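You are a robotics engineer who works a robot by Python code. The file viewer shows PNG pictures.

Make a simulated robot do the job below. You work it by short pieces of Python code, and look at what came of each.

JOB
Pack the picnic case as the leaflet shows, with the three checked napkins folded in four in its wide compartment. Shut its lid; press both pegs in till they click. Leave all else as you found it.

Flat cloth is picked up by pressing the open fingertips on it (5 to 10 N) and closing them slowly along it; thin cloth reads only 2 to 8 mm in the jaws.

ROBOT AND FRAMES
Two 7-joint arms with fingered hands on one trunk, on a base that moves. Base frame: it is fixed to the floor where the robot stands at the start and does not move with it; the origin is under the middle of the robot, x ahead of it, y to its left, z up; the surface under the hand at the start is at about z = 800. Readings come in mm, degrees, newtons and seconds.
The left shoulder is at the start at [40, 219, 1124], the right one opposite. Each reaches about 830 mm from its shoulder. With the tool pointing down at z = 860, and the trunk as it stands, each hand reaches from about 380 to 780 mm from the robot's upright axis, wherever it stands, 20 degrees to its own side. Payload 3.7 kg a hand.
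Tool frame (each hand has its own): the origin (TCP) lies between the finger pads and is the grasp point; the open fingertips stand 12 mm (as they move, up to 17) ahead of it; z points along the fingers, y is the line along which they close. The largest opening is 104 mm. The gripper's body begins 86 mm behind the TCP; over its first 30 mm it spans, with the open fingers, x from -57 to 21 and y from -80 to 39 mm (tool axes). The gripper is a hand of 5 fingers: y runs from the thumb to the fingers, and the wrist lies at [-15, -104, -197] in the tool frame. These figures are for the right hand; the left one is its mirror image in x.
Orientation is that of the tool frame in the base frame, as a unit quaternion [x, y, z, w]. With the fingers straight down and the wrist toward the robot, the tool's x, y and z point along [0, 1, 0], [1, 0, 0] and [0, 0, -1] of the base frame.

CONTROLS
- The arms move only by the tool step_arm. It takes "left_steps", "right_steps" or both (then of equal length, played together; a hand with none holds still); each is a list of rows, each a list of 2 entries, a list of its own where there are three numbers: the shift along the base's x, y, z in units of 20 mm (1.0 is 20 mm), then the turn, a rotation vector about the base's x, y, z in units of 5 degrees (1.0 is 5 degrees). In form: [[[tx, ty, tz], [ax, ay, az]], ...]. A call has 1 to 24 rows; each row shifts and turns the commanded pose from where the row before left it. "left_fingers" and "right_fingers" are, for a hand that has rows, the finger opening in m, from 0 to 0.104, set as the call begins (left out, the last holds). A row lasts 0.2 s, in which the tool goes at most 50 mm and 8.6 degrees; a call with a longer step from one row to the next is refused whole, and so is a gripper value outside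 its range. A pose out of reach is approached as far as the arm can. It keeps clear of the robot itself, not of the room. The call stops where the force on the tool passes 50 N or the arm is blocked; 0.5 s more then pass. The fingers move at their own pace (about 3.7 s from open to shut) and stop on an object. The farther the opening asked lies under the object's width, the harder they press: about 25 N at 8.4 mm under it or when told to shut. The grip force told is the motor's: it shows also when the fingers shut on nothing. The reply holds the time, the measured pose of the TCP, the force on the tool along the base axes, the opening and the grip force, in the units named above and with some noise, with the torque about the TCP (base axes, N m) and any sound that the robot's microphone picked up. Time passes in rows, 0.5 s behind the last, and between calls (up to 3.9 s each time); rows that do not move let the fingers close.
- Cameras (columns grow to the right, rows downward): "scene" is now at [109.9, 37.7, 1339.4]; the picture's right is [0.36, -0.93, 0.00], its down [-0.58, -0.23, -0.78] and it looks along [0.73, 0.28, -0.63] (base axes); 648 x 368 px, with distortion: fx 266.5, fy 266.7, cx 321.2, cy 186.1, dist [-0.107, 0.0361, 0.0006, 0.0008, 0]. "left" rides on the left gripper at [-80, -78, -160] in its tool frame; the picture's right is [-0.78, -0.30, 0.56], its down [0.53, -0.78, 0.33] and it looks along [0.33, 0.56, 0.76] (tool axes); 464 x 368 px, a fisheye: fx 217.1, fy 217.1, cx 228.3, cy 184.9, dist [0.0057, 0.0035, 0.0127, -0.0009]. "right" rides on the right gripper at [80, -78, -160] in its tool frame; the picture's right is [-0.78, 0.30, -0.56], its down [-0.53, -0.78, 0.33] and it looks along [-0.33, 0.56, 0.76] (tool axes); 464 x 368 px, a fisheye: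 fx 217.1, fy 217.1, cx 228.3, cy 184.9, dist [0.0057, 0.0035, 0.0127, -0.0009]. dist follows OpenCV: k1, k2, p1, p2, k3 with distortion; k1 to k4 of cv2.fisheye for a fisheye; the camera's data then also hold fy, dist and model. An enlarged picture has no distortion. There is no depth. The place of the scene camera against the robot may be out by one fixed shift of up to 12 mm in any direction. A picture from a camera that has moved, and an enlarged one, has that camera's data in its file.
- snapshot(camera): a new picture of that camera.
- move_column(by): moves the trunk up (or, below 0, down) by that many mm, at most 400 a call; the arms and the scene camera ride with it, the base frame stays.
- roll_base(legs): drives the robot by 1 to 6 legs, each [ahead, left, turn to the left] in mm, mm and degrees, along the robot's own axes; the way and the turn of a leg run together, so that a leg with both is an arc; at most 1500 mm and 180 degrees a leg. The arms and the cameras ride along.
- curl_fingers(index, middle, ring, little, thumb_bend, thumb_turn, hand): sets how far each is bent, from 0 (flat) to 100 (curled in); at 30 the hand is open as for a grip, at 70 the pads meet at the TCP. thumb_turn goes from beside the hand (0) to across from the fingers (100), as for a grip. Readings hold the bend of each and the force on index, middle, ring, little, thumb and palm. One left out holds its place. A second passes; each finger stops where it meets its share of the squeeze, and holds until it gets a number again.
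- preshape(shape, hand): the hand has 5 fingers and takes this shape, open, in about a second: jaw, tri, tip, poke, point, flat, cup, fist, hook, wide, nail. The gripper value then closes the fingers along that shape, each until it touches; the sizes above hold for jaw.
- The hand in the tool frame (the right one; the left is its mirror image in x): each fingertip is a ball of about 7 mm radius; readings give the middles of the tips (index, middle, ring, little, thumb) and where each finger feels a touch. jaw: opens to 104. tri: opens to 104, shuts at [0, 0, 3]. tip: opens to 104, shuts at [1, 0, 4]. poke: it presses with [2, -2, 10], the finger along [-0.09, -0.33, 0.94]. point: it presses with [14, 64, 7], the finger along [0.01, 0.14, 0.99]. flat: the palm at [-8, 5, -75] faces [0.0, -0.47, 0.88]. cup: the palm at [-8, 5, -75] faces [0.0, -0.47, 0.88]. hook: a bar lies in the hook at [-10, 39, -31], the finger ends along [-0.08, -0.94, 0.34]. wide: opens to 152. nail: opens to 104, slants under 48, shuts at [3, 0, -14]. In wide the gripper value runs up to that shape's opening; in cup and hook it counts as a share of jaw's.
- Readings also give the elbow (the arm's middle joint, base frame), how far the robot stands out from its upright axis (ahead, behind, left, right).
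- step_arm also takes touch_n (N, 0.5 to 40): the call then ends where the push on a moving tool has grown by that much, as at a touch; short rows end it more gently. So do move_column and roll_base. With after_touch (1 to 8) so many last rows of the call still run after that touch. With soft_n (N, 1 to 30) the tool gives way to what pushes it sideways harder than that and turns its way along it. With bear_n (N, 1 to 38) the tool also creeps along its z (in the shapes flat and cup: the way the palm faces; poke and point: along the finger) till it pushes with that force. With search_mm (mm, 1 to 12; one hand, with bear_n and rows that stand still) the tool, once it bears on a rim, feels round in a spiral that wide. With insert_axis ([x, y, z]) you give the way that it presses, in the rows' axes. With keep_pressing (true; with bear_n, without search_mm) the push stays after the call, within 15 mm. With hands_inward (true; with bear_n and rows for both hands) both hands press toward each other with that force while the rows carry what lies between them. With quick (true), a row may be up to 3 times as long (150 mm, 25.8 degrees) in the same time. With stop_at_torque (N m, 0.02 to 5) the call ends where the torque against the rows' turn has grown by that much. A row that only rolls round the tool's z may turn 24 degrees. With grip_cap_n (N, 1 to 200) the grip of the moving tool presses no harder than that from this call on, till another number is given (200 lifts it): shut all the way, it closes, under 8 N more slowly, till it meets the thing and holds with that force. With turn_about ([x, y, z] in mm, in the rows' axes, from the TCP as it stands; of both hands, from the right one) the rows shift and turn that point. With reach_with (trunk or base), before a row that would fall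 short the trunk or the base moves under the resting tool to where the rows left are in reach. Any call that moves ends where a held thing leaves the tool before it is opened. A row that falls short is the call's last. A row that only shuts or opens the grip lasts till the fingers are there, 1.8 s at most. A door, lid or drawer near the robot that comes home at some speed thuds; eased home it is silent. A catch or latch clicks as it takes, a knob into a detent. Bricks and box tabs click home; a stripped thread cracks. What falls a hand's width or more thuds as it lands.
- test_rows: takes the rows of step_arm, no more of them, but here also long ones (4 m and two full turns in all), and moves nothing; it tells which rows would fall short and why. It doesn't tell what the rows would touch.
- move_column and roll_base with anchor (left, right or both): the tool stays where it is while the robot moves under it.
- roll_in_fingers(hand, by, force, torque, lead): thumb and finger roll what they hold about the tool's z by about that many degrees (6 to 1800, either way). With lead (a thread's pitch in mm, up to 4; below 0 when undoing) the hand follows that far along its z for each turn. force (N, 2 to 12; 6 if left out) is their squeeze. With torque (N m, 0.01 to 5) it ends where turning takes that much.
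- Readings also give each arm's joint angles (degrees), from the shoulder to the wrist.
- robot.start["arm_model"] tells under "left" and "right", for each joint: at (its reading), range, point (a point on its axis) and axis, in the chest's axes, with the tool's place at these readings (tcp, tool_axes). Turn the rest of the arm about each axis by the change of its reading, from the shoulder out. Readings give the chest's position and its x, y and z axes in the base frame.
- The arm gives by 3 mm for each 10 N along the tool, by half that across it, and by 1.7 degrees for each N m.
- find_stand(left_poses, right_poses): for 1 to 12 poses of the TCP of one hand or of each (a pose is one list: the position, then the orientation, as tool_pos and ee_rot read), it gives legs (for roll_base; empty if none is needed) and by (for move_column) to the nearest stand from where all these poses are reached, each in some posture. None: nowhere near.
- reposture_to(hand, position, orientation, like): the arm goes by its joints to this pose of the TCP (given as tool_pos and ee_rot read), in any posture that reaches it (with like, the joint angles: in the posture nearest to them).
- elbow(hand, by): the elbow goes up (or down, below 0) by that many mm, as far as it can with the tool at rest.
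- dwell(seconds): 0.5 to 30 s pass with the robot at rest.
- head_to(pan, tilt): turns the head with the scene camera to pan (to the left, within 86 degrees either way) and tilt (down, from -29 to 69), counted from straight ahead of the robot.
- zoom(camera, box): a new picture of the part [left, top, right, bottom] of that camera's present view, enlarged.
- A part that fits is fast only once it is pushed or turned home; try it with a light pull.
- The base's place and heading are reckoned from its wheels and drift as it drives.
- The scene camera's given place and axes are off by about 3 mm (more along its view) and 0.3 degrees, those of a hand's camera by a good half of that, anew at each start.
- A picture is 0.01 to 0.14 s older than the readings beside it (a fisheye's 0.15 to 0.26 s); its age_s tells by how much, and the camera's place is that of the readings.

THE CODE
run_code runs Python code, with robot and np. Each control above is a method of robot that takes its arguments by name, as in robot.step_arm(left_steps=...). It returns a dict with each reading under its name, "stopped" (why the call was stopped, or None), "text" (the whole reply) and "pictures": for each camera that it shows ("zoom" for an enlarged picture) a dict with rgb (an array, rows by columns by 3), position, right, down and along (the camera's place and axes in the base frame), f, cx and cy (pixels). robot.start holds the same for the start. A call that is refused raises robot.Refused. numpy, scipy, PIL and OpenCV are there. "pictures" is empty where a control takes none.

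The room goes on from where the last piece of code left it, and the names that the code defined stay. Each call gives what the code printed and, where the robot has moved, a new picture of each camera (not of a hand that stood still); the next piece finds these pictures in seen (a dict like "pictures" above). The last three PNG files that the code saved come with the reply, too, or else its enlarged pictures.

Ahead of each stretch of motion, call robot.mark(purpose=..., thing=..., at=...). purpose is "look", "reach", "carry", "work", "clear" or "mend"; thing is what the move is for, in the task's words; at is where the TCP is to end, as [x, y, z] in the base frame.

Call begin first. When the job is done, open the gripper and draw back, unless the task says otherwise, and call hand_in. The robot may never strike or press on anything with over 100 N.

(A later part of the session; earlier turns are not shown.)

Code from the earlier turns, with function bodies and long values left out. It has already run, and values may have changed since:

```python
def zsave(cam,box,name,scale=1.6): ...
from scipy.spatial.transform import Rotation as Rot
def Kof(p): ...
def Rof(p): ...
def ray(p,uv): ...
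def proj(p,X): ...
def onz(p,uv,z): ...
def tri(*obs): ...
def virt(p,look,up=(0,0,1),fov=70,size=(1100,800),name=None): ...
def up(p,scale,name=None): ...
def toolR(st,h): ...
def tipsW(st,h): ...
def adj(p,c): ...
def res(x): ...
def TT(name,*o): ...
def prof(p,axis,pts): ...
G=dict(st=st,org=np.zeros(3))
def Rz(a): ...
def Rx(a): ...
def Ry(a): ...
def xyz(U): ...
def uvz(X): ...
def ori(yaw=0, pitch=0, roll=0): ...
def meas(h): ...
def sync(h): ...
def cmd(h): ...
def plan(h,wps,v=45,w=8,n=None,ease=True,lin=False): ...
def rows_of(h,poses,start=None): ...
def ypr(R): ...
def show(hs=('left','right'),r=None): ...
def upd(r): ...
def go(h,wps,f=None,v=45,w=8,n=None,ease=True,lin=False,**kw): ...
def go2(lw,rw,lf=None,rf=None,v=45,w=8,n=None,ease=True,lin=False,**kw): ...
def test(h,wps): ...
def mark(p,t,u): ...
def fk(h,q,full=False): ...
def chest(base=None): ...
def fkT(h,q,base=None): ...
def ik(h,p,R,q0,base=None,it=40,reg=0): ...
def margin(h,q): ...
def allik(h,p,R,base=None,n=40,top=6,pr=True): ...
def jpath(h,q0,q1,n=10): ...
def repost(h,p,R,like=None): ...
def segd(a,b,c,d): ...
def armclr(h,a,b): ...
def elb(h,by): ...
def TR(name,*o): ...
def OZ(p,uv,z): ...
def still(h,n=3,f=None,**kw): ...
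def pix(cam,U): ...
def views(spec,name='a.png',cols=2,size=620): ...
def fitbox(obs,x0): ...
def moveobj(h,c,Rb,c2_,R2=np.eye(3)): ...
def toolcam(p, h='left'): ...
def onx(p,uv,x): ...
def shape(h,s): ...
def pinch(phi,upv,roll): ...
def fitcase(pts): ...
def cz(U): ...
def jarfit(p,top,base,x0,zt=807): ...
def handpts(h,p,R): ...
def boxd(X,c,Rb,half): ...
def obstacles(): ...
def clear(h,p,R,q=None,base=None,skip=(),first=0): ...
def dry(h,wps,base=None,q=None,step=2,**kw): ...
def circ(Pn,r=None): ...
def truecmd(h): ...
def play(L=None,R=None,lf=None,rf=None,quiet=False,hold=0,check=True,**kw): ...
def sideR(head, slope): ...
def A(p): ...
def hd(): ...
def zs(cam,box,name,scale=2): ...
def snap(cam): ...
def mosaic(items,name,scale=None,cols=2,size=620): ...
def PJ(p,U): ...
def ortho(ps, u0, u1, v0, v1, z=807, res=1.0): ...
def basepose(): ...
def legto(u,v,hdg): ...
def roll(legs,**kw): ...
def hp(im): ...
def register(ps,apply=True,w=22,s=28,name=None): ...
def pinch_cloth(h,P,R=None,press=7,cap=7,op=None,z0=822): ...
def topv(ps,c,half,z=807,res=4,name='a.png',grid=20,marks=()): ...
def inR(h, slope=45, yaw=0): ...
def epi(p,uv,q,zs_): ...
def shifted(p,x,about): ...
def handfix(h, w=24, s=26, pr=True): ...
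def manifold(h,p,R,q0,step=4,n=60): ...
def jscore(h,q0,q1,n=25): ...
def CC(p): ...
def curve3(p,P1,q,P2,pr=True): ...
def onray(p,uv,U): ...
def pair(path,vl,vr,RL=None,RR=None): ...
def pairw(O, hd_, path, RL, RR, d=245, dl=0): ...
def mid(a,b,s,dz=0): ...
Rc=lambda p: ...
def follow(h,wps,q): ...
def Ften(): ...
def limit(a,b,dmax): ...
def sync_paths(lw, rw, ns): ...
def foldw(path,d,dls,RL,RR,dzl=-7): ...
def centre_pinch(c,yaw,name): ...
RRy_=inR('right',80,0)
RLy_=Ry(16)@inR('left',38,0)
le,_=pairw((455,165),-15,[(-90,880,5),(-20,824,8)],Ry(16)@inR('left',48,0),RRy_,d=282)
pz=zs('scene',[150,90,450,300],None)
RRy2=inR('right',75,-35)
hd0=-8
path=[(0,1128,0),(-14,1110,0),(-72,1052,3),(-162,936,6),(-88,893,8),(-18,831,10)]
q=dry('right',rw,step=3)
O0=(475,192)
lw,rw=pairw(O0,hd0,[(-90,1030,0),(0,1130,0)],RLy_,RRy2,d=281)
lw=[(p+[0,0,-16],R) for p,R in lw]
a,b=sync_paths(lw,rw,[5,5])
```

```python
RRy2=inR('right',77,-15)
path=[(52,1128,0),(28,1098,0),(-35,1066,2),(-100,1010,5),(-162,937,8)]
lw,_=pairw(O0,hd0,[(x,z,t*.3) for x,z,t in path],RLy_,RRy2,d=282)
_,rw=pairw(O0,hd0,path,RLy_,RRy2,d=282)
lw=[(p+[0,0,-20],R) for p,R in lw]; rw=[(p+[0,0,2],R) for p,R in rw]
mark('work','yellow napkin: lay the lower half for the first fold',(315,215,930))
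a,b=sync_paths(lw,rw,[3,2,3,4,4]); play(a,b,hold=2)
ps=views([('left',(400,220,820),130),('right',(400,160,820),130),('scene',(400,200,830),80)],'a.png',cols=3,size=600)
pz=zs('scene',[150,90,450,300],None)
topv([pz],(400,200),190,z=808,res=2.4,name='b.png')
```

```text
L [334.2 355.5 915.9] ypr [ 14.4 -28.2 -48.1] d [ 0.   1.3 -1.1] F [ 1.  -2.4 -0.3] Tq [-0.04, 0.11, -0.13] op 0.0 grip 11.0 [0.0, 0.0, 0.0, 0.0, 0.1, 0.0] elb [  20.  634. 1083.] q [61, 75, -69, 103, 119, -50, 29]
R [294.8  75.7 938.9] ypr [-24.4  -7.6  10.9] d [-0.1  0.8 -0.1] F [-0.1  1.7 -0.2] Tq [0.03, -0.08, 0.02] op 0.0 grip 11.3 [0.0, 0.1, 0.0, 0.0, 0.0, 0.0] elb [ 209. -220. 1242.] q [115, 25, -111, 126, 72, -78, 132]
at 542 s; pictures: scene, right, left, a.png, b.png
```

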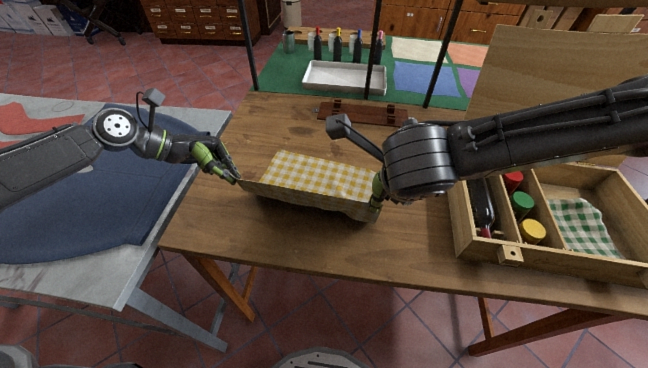

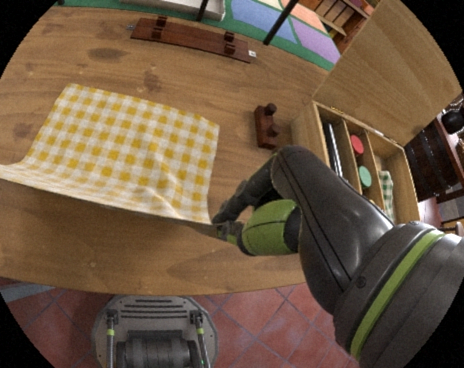

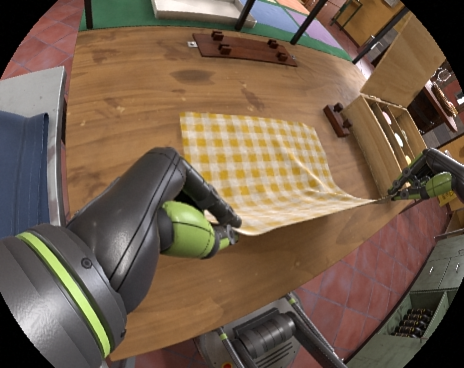

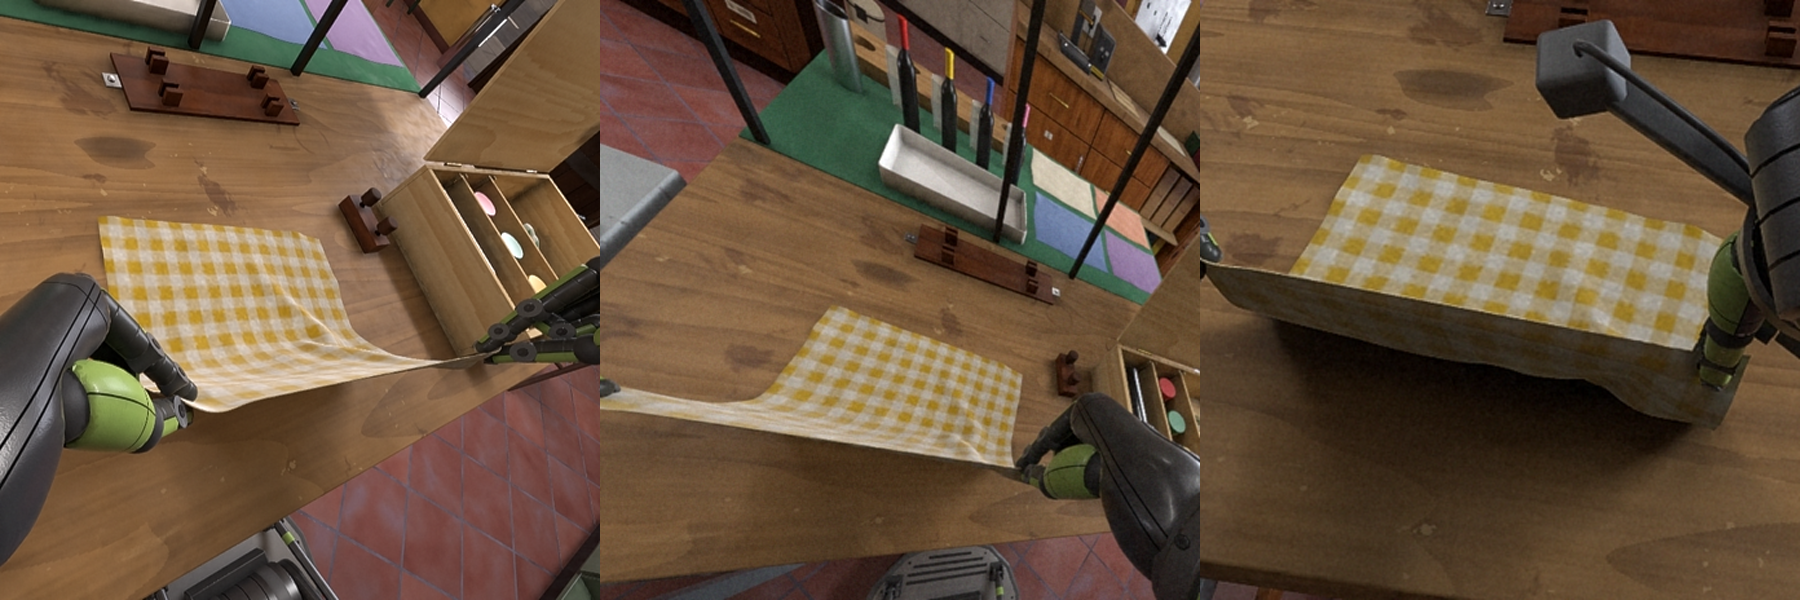

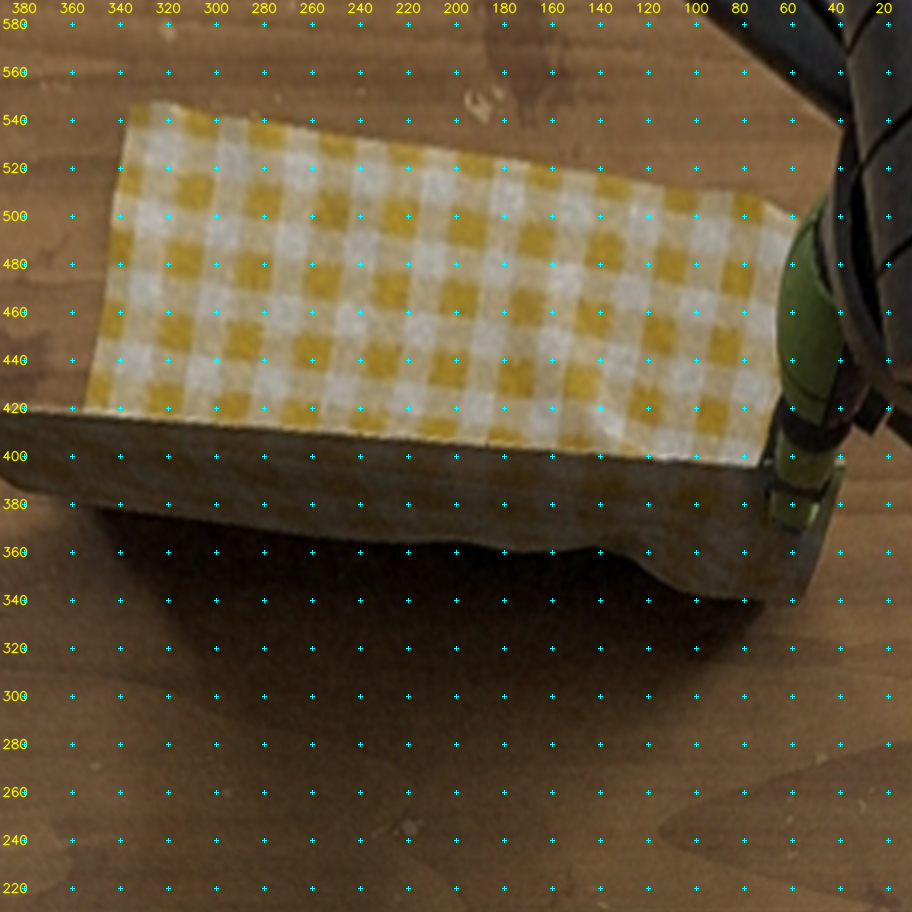

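```python
show()
```

```text
L [334.2 355.5 915.9] ypr [ 14.4 -28.2 -48.1] d [ 0.   1.3 -1.1] F [ 1.  -2.4 -0.3] Tq [-0.04, 0.11, -0.13] op 0.0 grip 11.0 [0.0, 0.0, 0.0, 0.0, 0.1, 0.0] elb [  20.  634. 1083.] q [61, 75, -69, 103, 119, -50, 29]
R [294.8  75.7 938.9] ypr [-24.4  -7.6  10.9] d [-0.1  0.8 -0.1] F [-0.1  1.7 -0.2] Tq [0.03, -0.08, 0.02] op 0.0 grip 11.3 [0.0, 0.1, 0.0, 0.0, 0.0, 0.0] elb [ 209. -220. 1242.] q [115, 25, -111, 126, 72, -78, 132]
at 542 s; pictures: none, as the robot has not moved
```

```python
ps=zs('scene',[150,90,450,300],'b.png',3)
topv([ps],(420,200),200,807,2.4,'a.png')
```

```text
at 542 s; pictures: b.png, a.png
```

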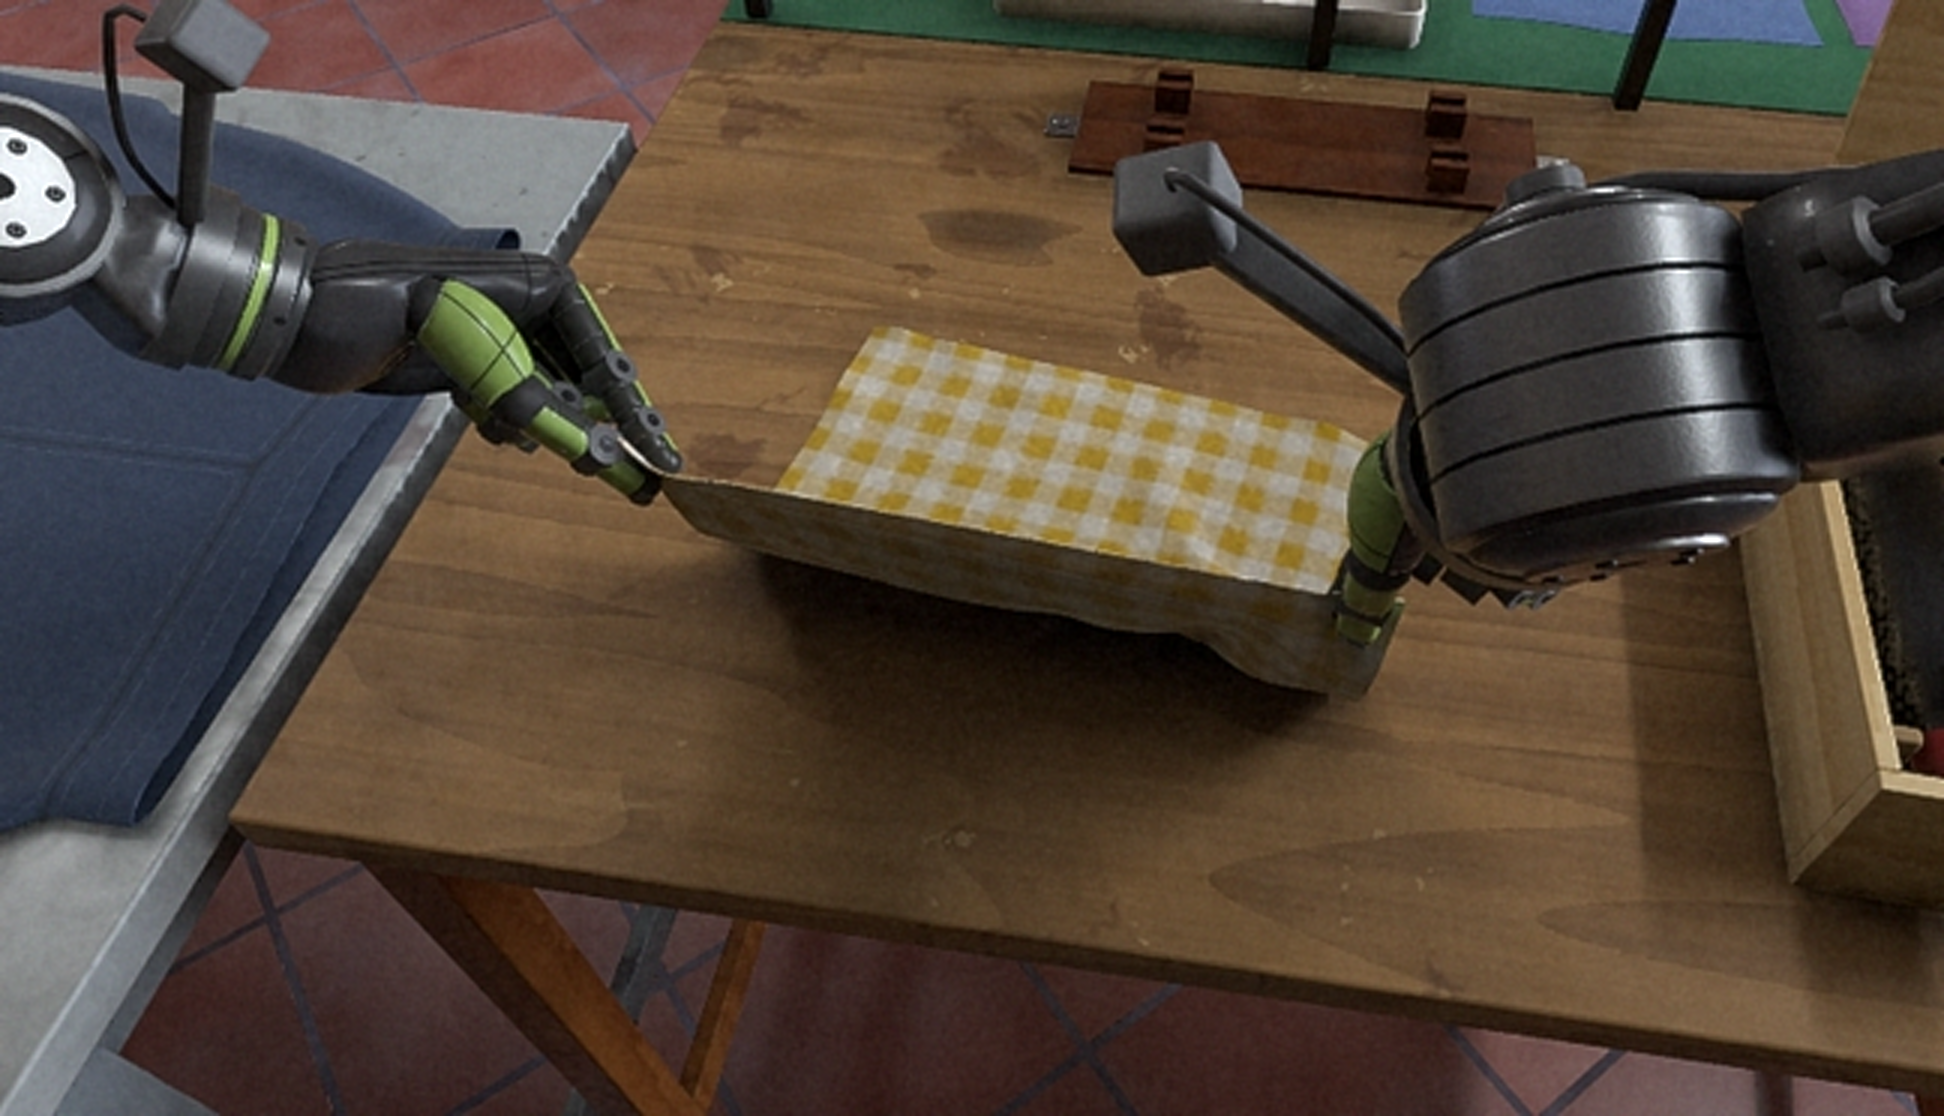

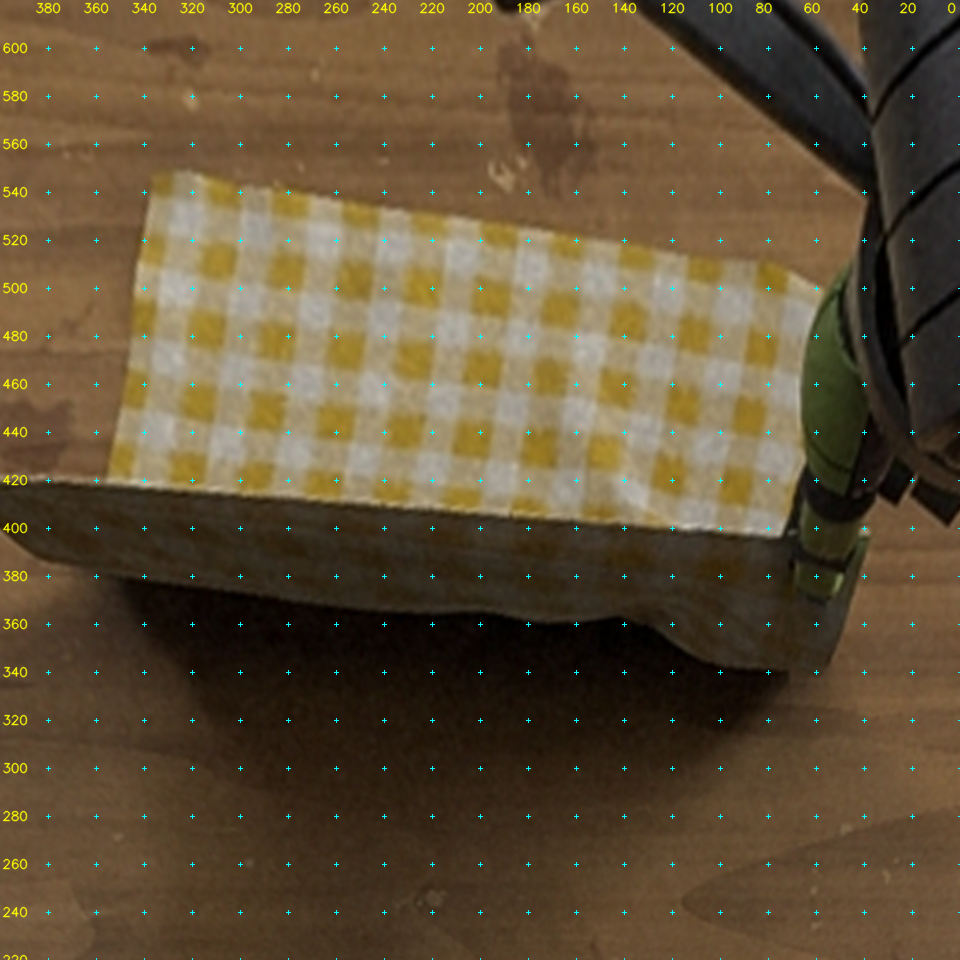

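```python
pr=zs('right',[0,0,464,368],'c.png',2)
pl=zs('left',[0,0,464,368],'b.png',2)
topv([pr],(420,160),200,807,2.4,'a.png')
```

```text
at 542 s; pictures: c.png, b.png, a.png
```

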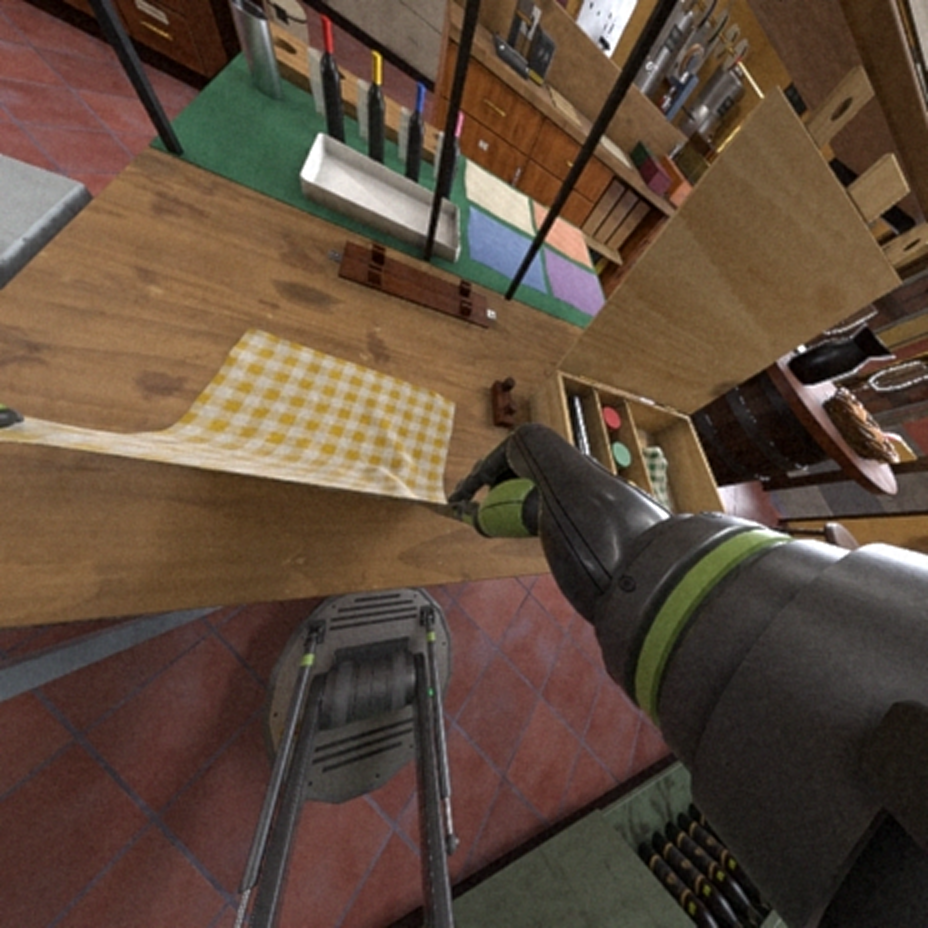

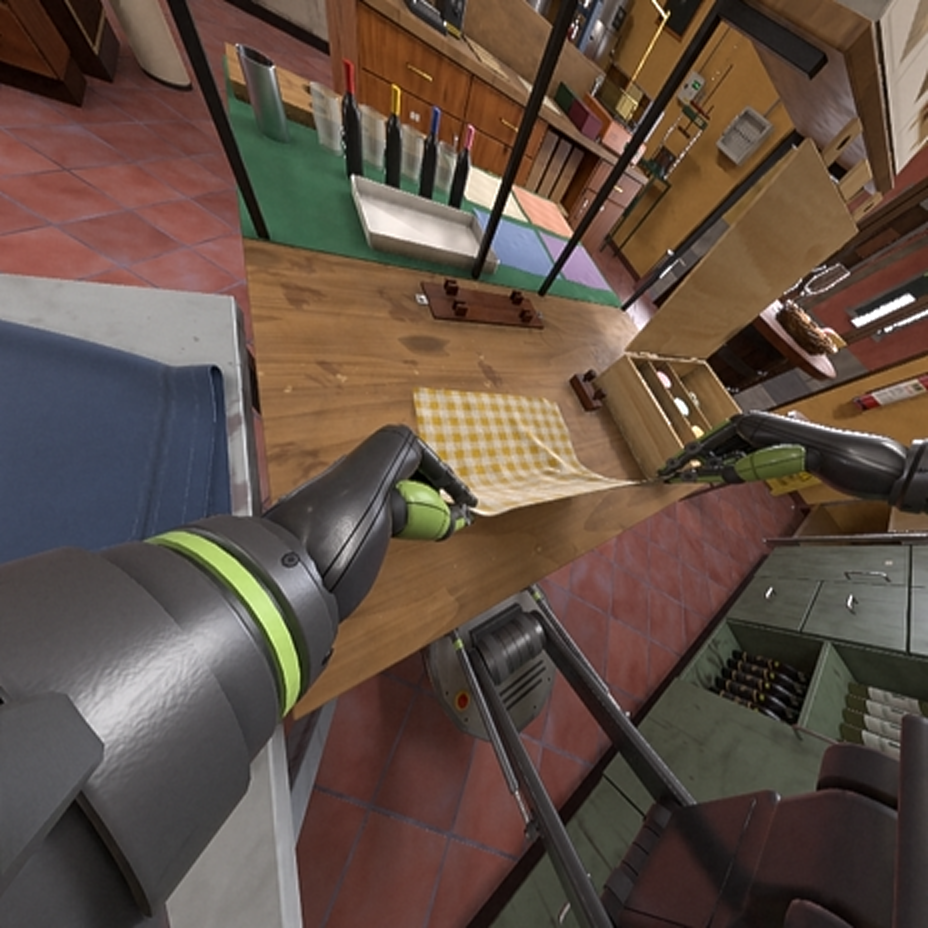

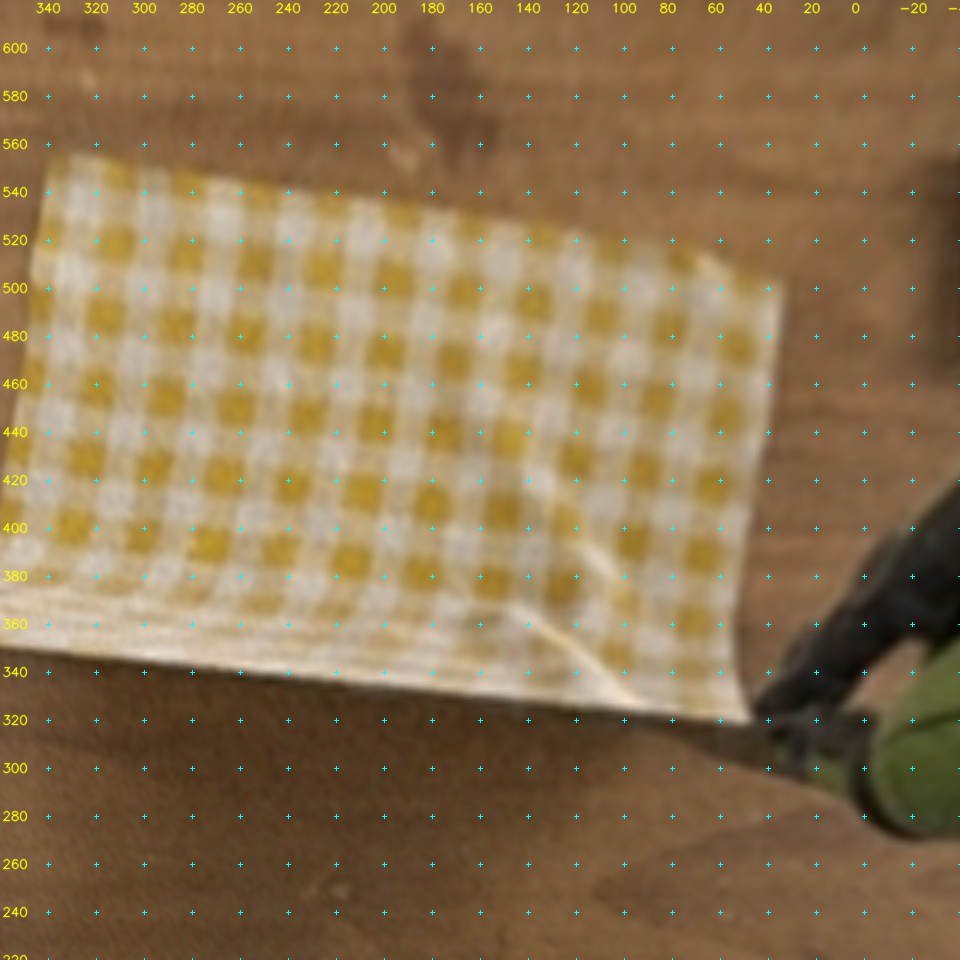

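```python
O1=(523,182.5); hd1=-8.5
def foldy(path):
    lw=[];rw=[]
    for x,z,t,dl,sl,dxl,dzl,sr in path:
        a,b=pairw(O1,hd1,[(x,z,t)],Ry(16)@inR('left',sl,0),inR('right',sr,-15),d=281,dl=dl)
        lw.append((a[0][0]+Rz(hd1)@np.array([dxl,0,0])+[0,0,dzl],a[0][1])); rw+=b
    return lw,rw
print(ypr(cmd('left')[1]) if 'ypr' in globals() else '', )
for t in (-20,-15,-10,-5,0):
    lw,rw=foldy([(-211,939,t,2,38,0,-23,77)])
    print(t,lw[0][0].round(),rw[0][0].round(),np.degrees(Rot.from_matrix(lw[0][1]@cmd('left')[1].T).magnitude()).round(1),np.degrees(Rot.from_matrix(rw[0][1]@cmd('right')[1].T).magnitude()).round(1))
path=[(-150,943,8,-2,40,0,-21,77),(-90,898,13,-5,43,-5,-17,77),(-38,852,15,-5,46,-9,-11,77),(-17,831,17,-5,48,-10,-7,77)]
lw,rw=foldy(path)
dry('left',lw); dry('right',rw)
```

```text
[ 14.  -28.4 -48.4]
-20 [335. 355. 916.] [294.  77. 939.] 22.4 28.0
-15 [335. 355. 916.] [294.  77. 939.] 17.4 23.0
-10 [335. 355. 916.] [294.  77. 939.] 12.4 18.0
-5 [335. 355. 916.] [294.  77. 939.] 7.4 13.0
0 [335. 355. 916.] [294.  77. 939.] 2.5 8.0
[352. 350. 920.] e 0 m 46 {}
[422. 336. 908.] e 0 m 49 {}
[483. 325. 852.] e 0 m 43 {'table': (15, 1)}
[516. 321. 824.] e 8 m 11 {'table': (-14, 1)}
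[314.  71. 942.] e 0 m 21 {}
[387.  57. 924.] e 0 m 34 {}
[452.  46. 864.] e 0 m 32 {'pegs': (38, 4), 'table': (40, 1)}
[485.  41. 831.] e 0 m 32 {'pegs': (9, 4), 'table': (6, 1)}
at 542 s; pictures: none, as the robot has not moved
```

```python
print(G['st']['left_fingertips'],G['st']['right_fingertips'])
for h,w in (('left',lw),('right',rw)):
    p,R=w[-1]; print(h,p.round(),np.round(R,2))
    X,rr=handpts(h,p,R); print(np.c_[X,rr].round())
t=robot.test_rows(left_steps=rows_of('left',lw),right_steps=rows_of('right',rw)); print(t['text'])
```

```text
[[-2.5, 3.1, 4.4], [8.5, -3.0, -59.7], [25.3, -4.3, -64.2], [36.8, -5.9, -71.0], [5.7, -5.8, 3.2]] [[3.8, 2.1, 4.2], [-9.3, -1.5, -58.8], [-25.4, -3.8, -66.1], [-37.1, -5.3, -71.0], [-3.7, -2.8, 3.0]]
left [516. 321. 824.] [[-0.2  0.8 -0.5]
 [ 0.8 -0.1 -0.6]
 [-0.6 -0.5 -0.6]]
[[ 516.  321.  824.   15.]
 [ 556.  318.  803.   10.]
 [ 481.  329.  852.   10.]
 [ 560.  356.  827.   25.]
 [ 552.  379.  828.   25.]
 [ 506.  356.  878.   15.]
 [ 556.  381.  862.   36.]
 [ 541.  397.  890.   38.]
 [ 533.  414.  921.   38.]
 [ 530.  438.  956.   38.]
 [ 525.  464.  995.   48.]
 [ 553.  365. 1013.   27.]
 [ 544.  387.  994.   12.]
 [ 538.  407.  980.   14.]]
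right [485.  41. 831.] [[ 0.4  0.9 -0.2]
 [ 0.9 -0.4  0.2]
 [ 0.1 -0.3 -0.9]]
[[ 485.   41.  831.   15.]
 [ 525.   22.  823.   10.]
 [ 446.   58.  848.   10.]
 [ 513.    5.  863.   25.]
 [ 497.  -11.  873.   25.]
 [ 458.   45.  890.   15.]
 [ 497.    4.  903.   36.]
 [ 475.   11.  931.   38.]
 [ 459.   16.  962.   38.]
 [ 444.   17. 1002.   38.]
 [ 425.   20. 1045.   48.]
 [ 484.  102. 1019.   27.]
 [ 470.   76. 1012.   12.]
 [ 459.   54. 1008.   14.]]
left hand would fall short: row 4 (row 4: joint 4 at its end (1 is at the shoulder); short by 8.0 mm and 1.0 degrees; the last pose is in reach with the trunk moved by -50.0 mm; with reach_with the robot looks for a place from which the rows are in reach)
left fingertips at the last pose, as now bent (base frame): [[364.0, 491.0, 820.0], [369.0, 543.0, 856.0], [361.0, 558.0, 852.0], [354.0, 569.0, 850.0], [352.0, 495.0, 821.0]]
right fingertips at the last pose, as now bent (base frame): [[434.0, 225.0, 827.0], [446.0, 202.0, 886.0], [444.0, 185.0, 891.0], [443.0, 172.0, 895.0], [428.0, 217.0, 829.0]]
at 542 s; pictures: scene
```

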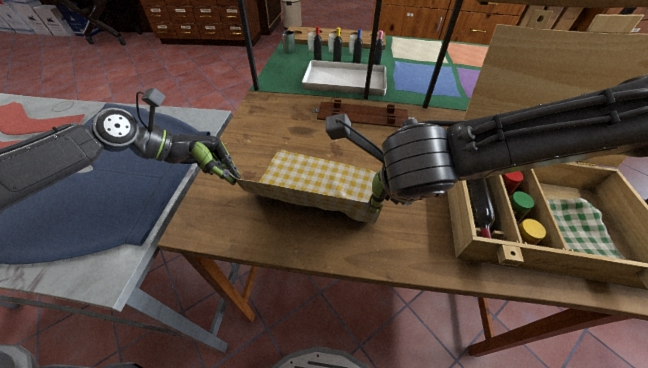

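```python
def foldy(path):
    lw=[];rw=[]
    for x,z,t,dl,sl,dxl,dzl,sr,tl in path:
        a,b=pairw(O1,hd1,[(x,z,t)],Ry(tl-t)@inR('left',sl,0),inR('right',sr,-15),d=281,dl=dl)
        lw.append((a[0][0]+Rz(hd1)@np.array([dxl,0,0])+[0,0,dzl],a[0][1])); rw+=b
    return lw,rw
path=[(-150,943,12,-2,40,0,-21,77,18),(-90,898,14,-5,43,-5,-17,77,19),(-38,852,15,-5,46,-9,-11,77,20),(-17,831,17,-5,48,-10,-7,77,21)]
lw,rw=foldy(path)
dry('left',lw); dry('right',rw)
t=robot.test_rows(left_steps=rows_of('left',lw),right_steps=rows_of('right',rw)); print(t['text'])
if 'fall short' not in t['text']:
    mark('work','yellow napkin: first fold, top edge onto far edge',rw[2][0])
    a,b=sync_paths(lw[:3],rw[:3],[4,5,5])
    play(a,b)
    ps=zs('scene',[150,90,450,300],'b.png',3)
    topv([ps],(440,190),200,807,2.4,'a.png')
```

```text
[352. 350. 920.] e 0 m 46 {}
[422. 336. 908.] e 0 m 50 {}
[483. 325. 852.] e 0 m 52 {'table': (23, 1)}
[516. 321. 824.] e 0 m 36 {'table': (-5, 1)}
[314.  71. 942.] e 0 m 22 {}
[387.  57. 924.] e 0 m 34 {}
[452.  46. 864.] e 0 m 32 {'pegs': (38, 4), 'table': (40, 1)}
[485.  41. 831.] e 0 m 32 {'pegs': (9, 4), 'table': (6, 1)}
every row is in reach
left fingertips at the last pose, as now bent (base frame): [[364.0, 491.0, 820.0], [361.0, 541.0, 859.0], [355.0, 556.0, 854.0], [349.0, 568.0, 851.0], [353.0, 495.0, 819.0]]
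right fingertips at the last pose, as now bent (base frame): [[434.0, 225.0, 827.0], [446.0, 202.0, 886.0], [444.0, 185.0, 891.0], [443.0, 172.0, 895.0], [428.0, 217.0, 829.0]]
L [496.5 324.8 839.6] ypr [ 10.  -26.8 -40.3] d [-0.1  1.3 -1.4] F [ 0.8 -3.  -0.3] Tq [-0.03, 0.13, -0.1] op 0.0 grip 11.0 [0.0, 0.0, 0.0, 0.0, 0.1, 0.0] elb [ 174.  520. 1038.] q [69, 39, -72, 54, 111, -61, 14]
R [464.2  45.2 851.7] ypr [-26.1 -14.9   8.9] d [ 0.3  1.  -0.3] F [-0.3  2.6 -0.1] Tq [0.01, -0.12, 0.01] op 0.0 grip 10.9 [0.0, 0.1, 0.1, 0.0, 0.0, 0.0] elb [ 236. -204. 1162.] q [99, 22, -114, 84, 77, -62, 97]
at 545 s; pictures: scene, right, left, b.png, a.png
```

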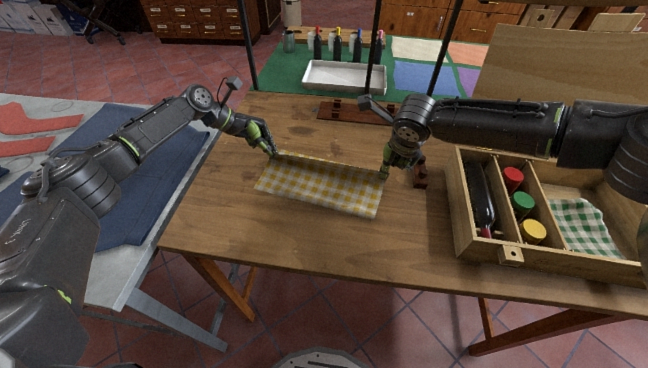

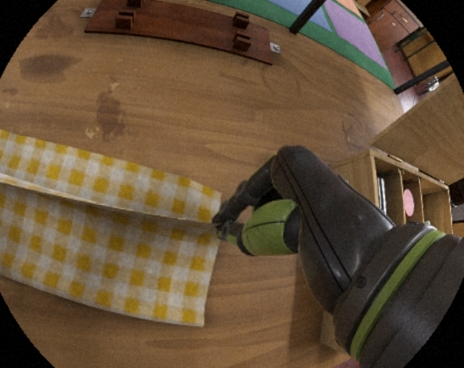

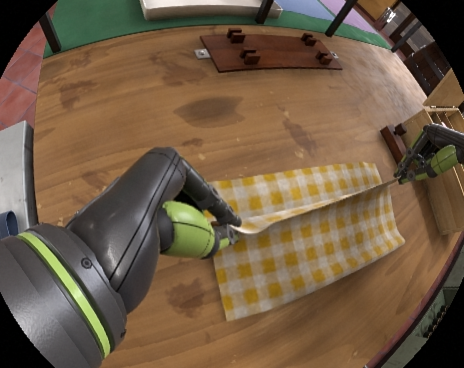

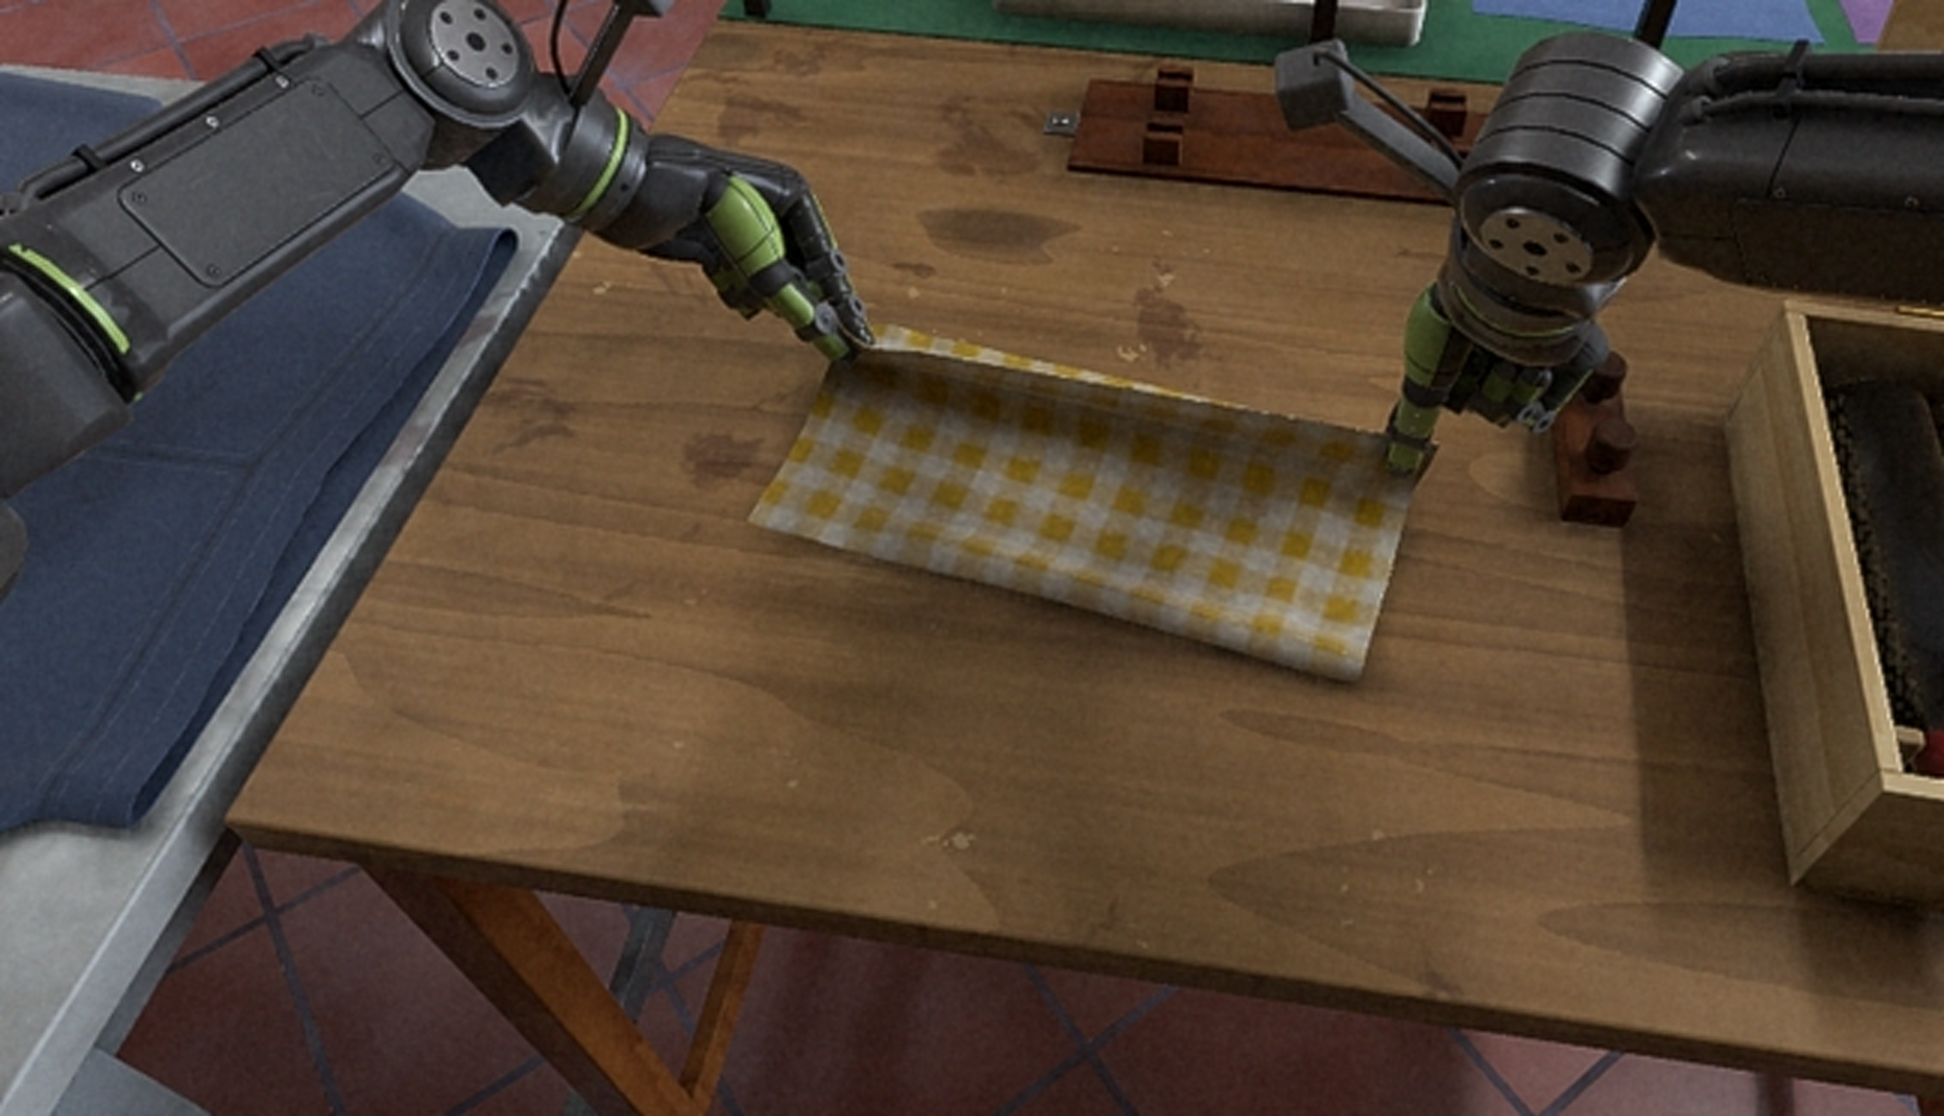

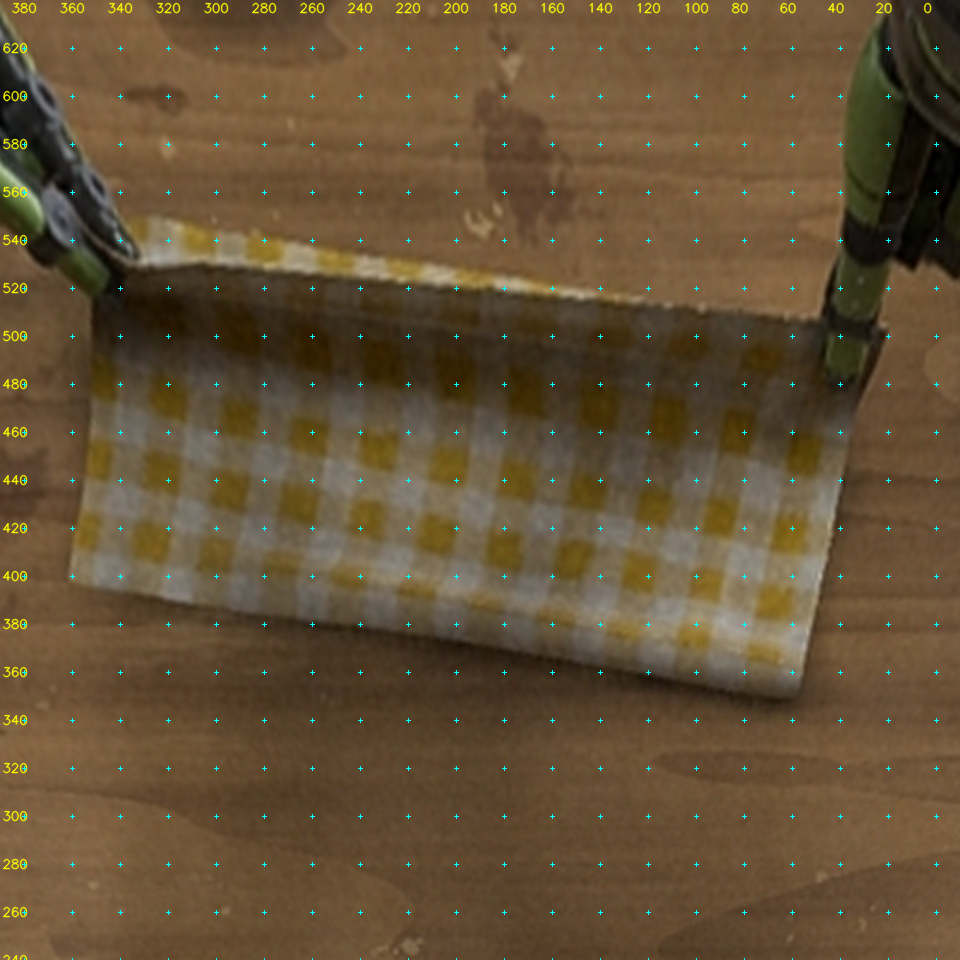

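```python
lw,rw=foldy([(-18,831,17,-5.5,48,-10,-7,77,21)])
mark('work','yellow napkin: lay top edge on far edge',rw[0][0])
a,b=sync_paths(lw,rw,[5]); play(a,b,quiet=True)
mark('clear','yellow napkin: let go',rw[0][0]+[24,0,40])
play([cmd('left')]*4,[cmd('right')]*4,lf=18,rf=18)
Z=Rz(hd1)
pl0,Rl0=cmd('left'); pr0,Rr0=cmd('right')
lw=[(pl0+Z@[13,5,9],Rl0),(pl0+Z@[24,14,40],Rl0),(np.array([470,390,930.]),Ry(12)@inR('left',50,-8))]
rw=[(pr0+Z@[13,0,9],Rr0),(pr0+Z@[24,2,42],Rr0),(np.array([420,45,935.]),ori(10,0,6))]
dry('left',lw,step=3); dry('right',rw,step=3)
a,b=sync_paths(lw,rw,[3,3,7]); play(a,b)
ps=zs('scene',[150,90,450,300],'b.png',3)
topv([ps],(440,190),200,807,2.4,'a.png')
```

```text
L [515.5 322.3 823.2] ypr [  9.6 -26.9 -38.2] d [ 0.2  2.2 -0.8] F [ 1.2 -0.3 -0.3] Tq [0.01, 0.14, -0.11] op 20.0 grip 0.0 [0.0, 0.0, 0.1, 0.0, 0.1, 0.0] elb [ 195.  488. 1036.] q [70, 32, -72, 42, 110, -63, 10]
R [483.9  41.5 831.3] ypr [-26.3 -16.4   8.3] d [0.3 0.8 0.3] F [-0.6  0.   0.1] Tq [-0.03, -0.1, 0.0] op 17.6 grip 0.1 [0.0, 0.0, 0.1, 0.0, 0.0, 0.0] elb [ 241. -194. 1143.] q [95, 20, -114, 76, 79, -60, 91]
[530. 323. 834.] e 0 m 29 {'table': (4, 1)}
[504. 369. 918.] e 0 m 49 {}
[470. 390. 930.] e 0 m 51 {}
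[498.  39. 843.] e 0 m 34 {'pegs': (15, 4), 'table': (17, 1)}
[498.  41. 911.] e 0 m 36 {}
[434.  44. 935.] e 0 m 35 {}
[420.  45. 935.] e 0 m 34 {}
L [470.7 391.4 928.3] ypr [  2.4 -15.7 -40.3] d [ 0.7  1.4 -1.7] F [ 1.2 -0.2 -0.4] Tq [0.0, 0.12, -0.11] op 20.2 grip 0.2 [0.0, 0.0, 0.0, 0.0, 0.0, 0.0] elb [ 124.  580. 1073.] q [74, 54, -69, 68, 112, -63, 14]
R [420.6  45.6 935.2] ypr [10.2  0.3  6. ] d [0.6 0.6 0.2] F [-0.3  0.  -0.2] Tq [-0.02, -0.06, 0.0] op 17.5 grip 0.1 [0.0, 0.1, 0.0, 0.0, 0.0, 0.0] elb [ 198. -266. 1205.] q [109, 34, -113, 107, 66, -54, 77]
at 552 s; pictures: scene, right, left, b.png, a.png
```

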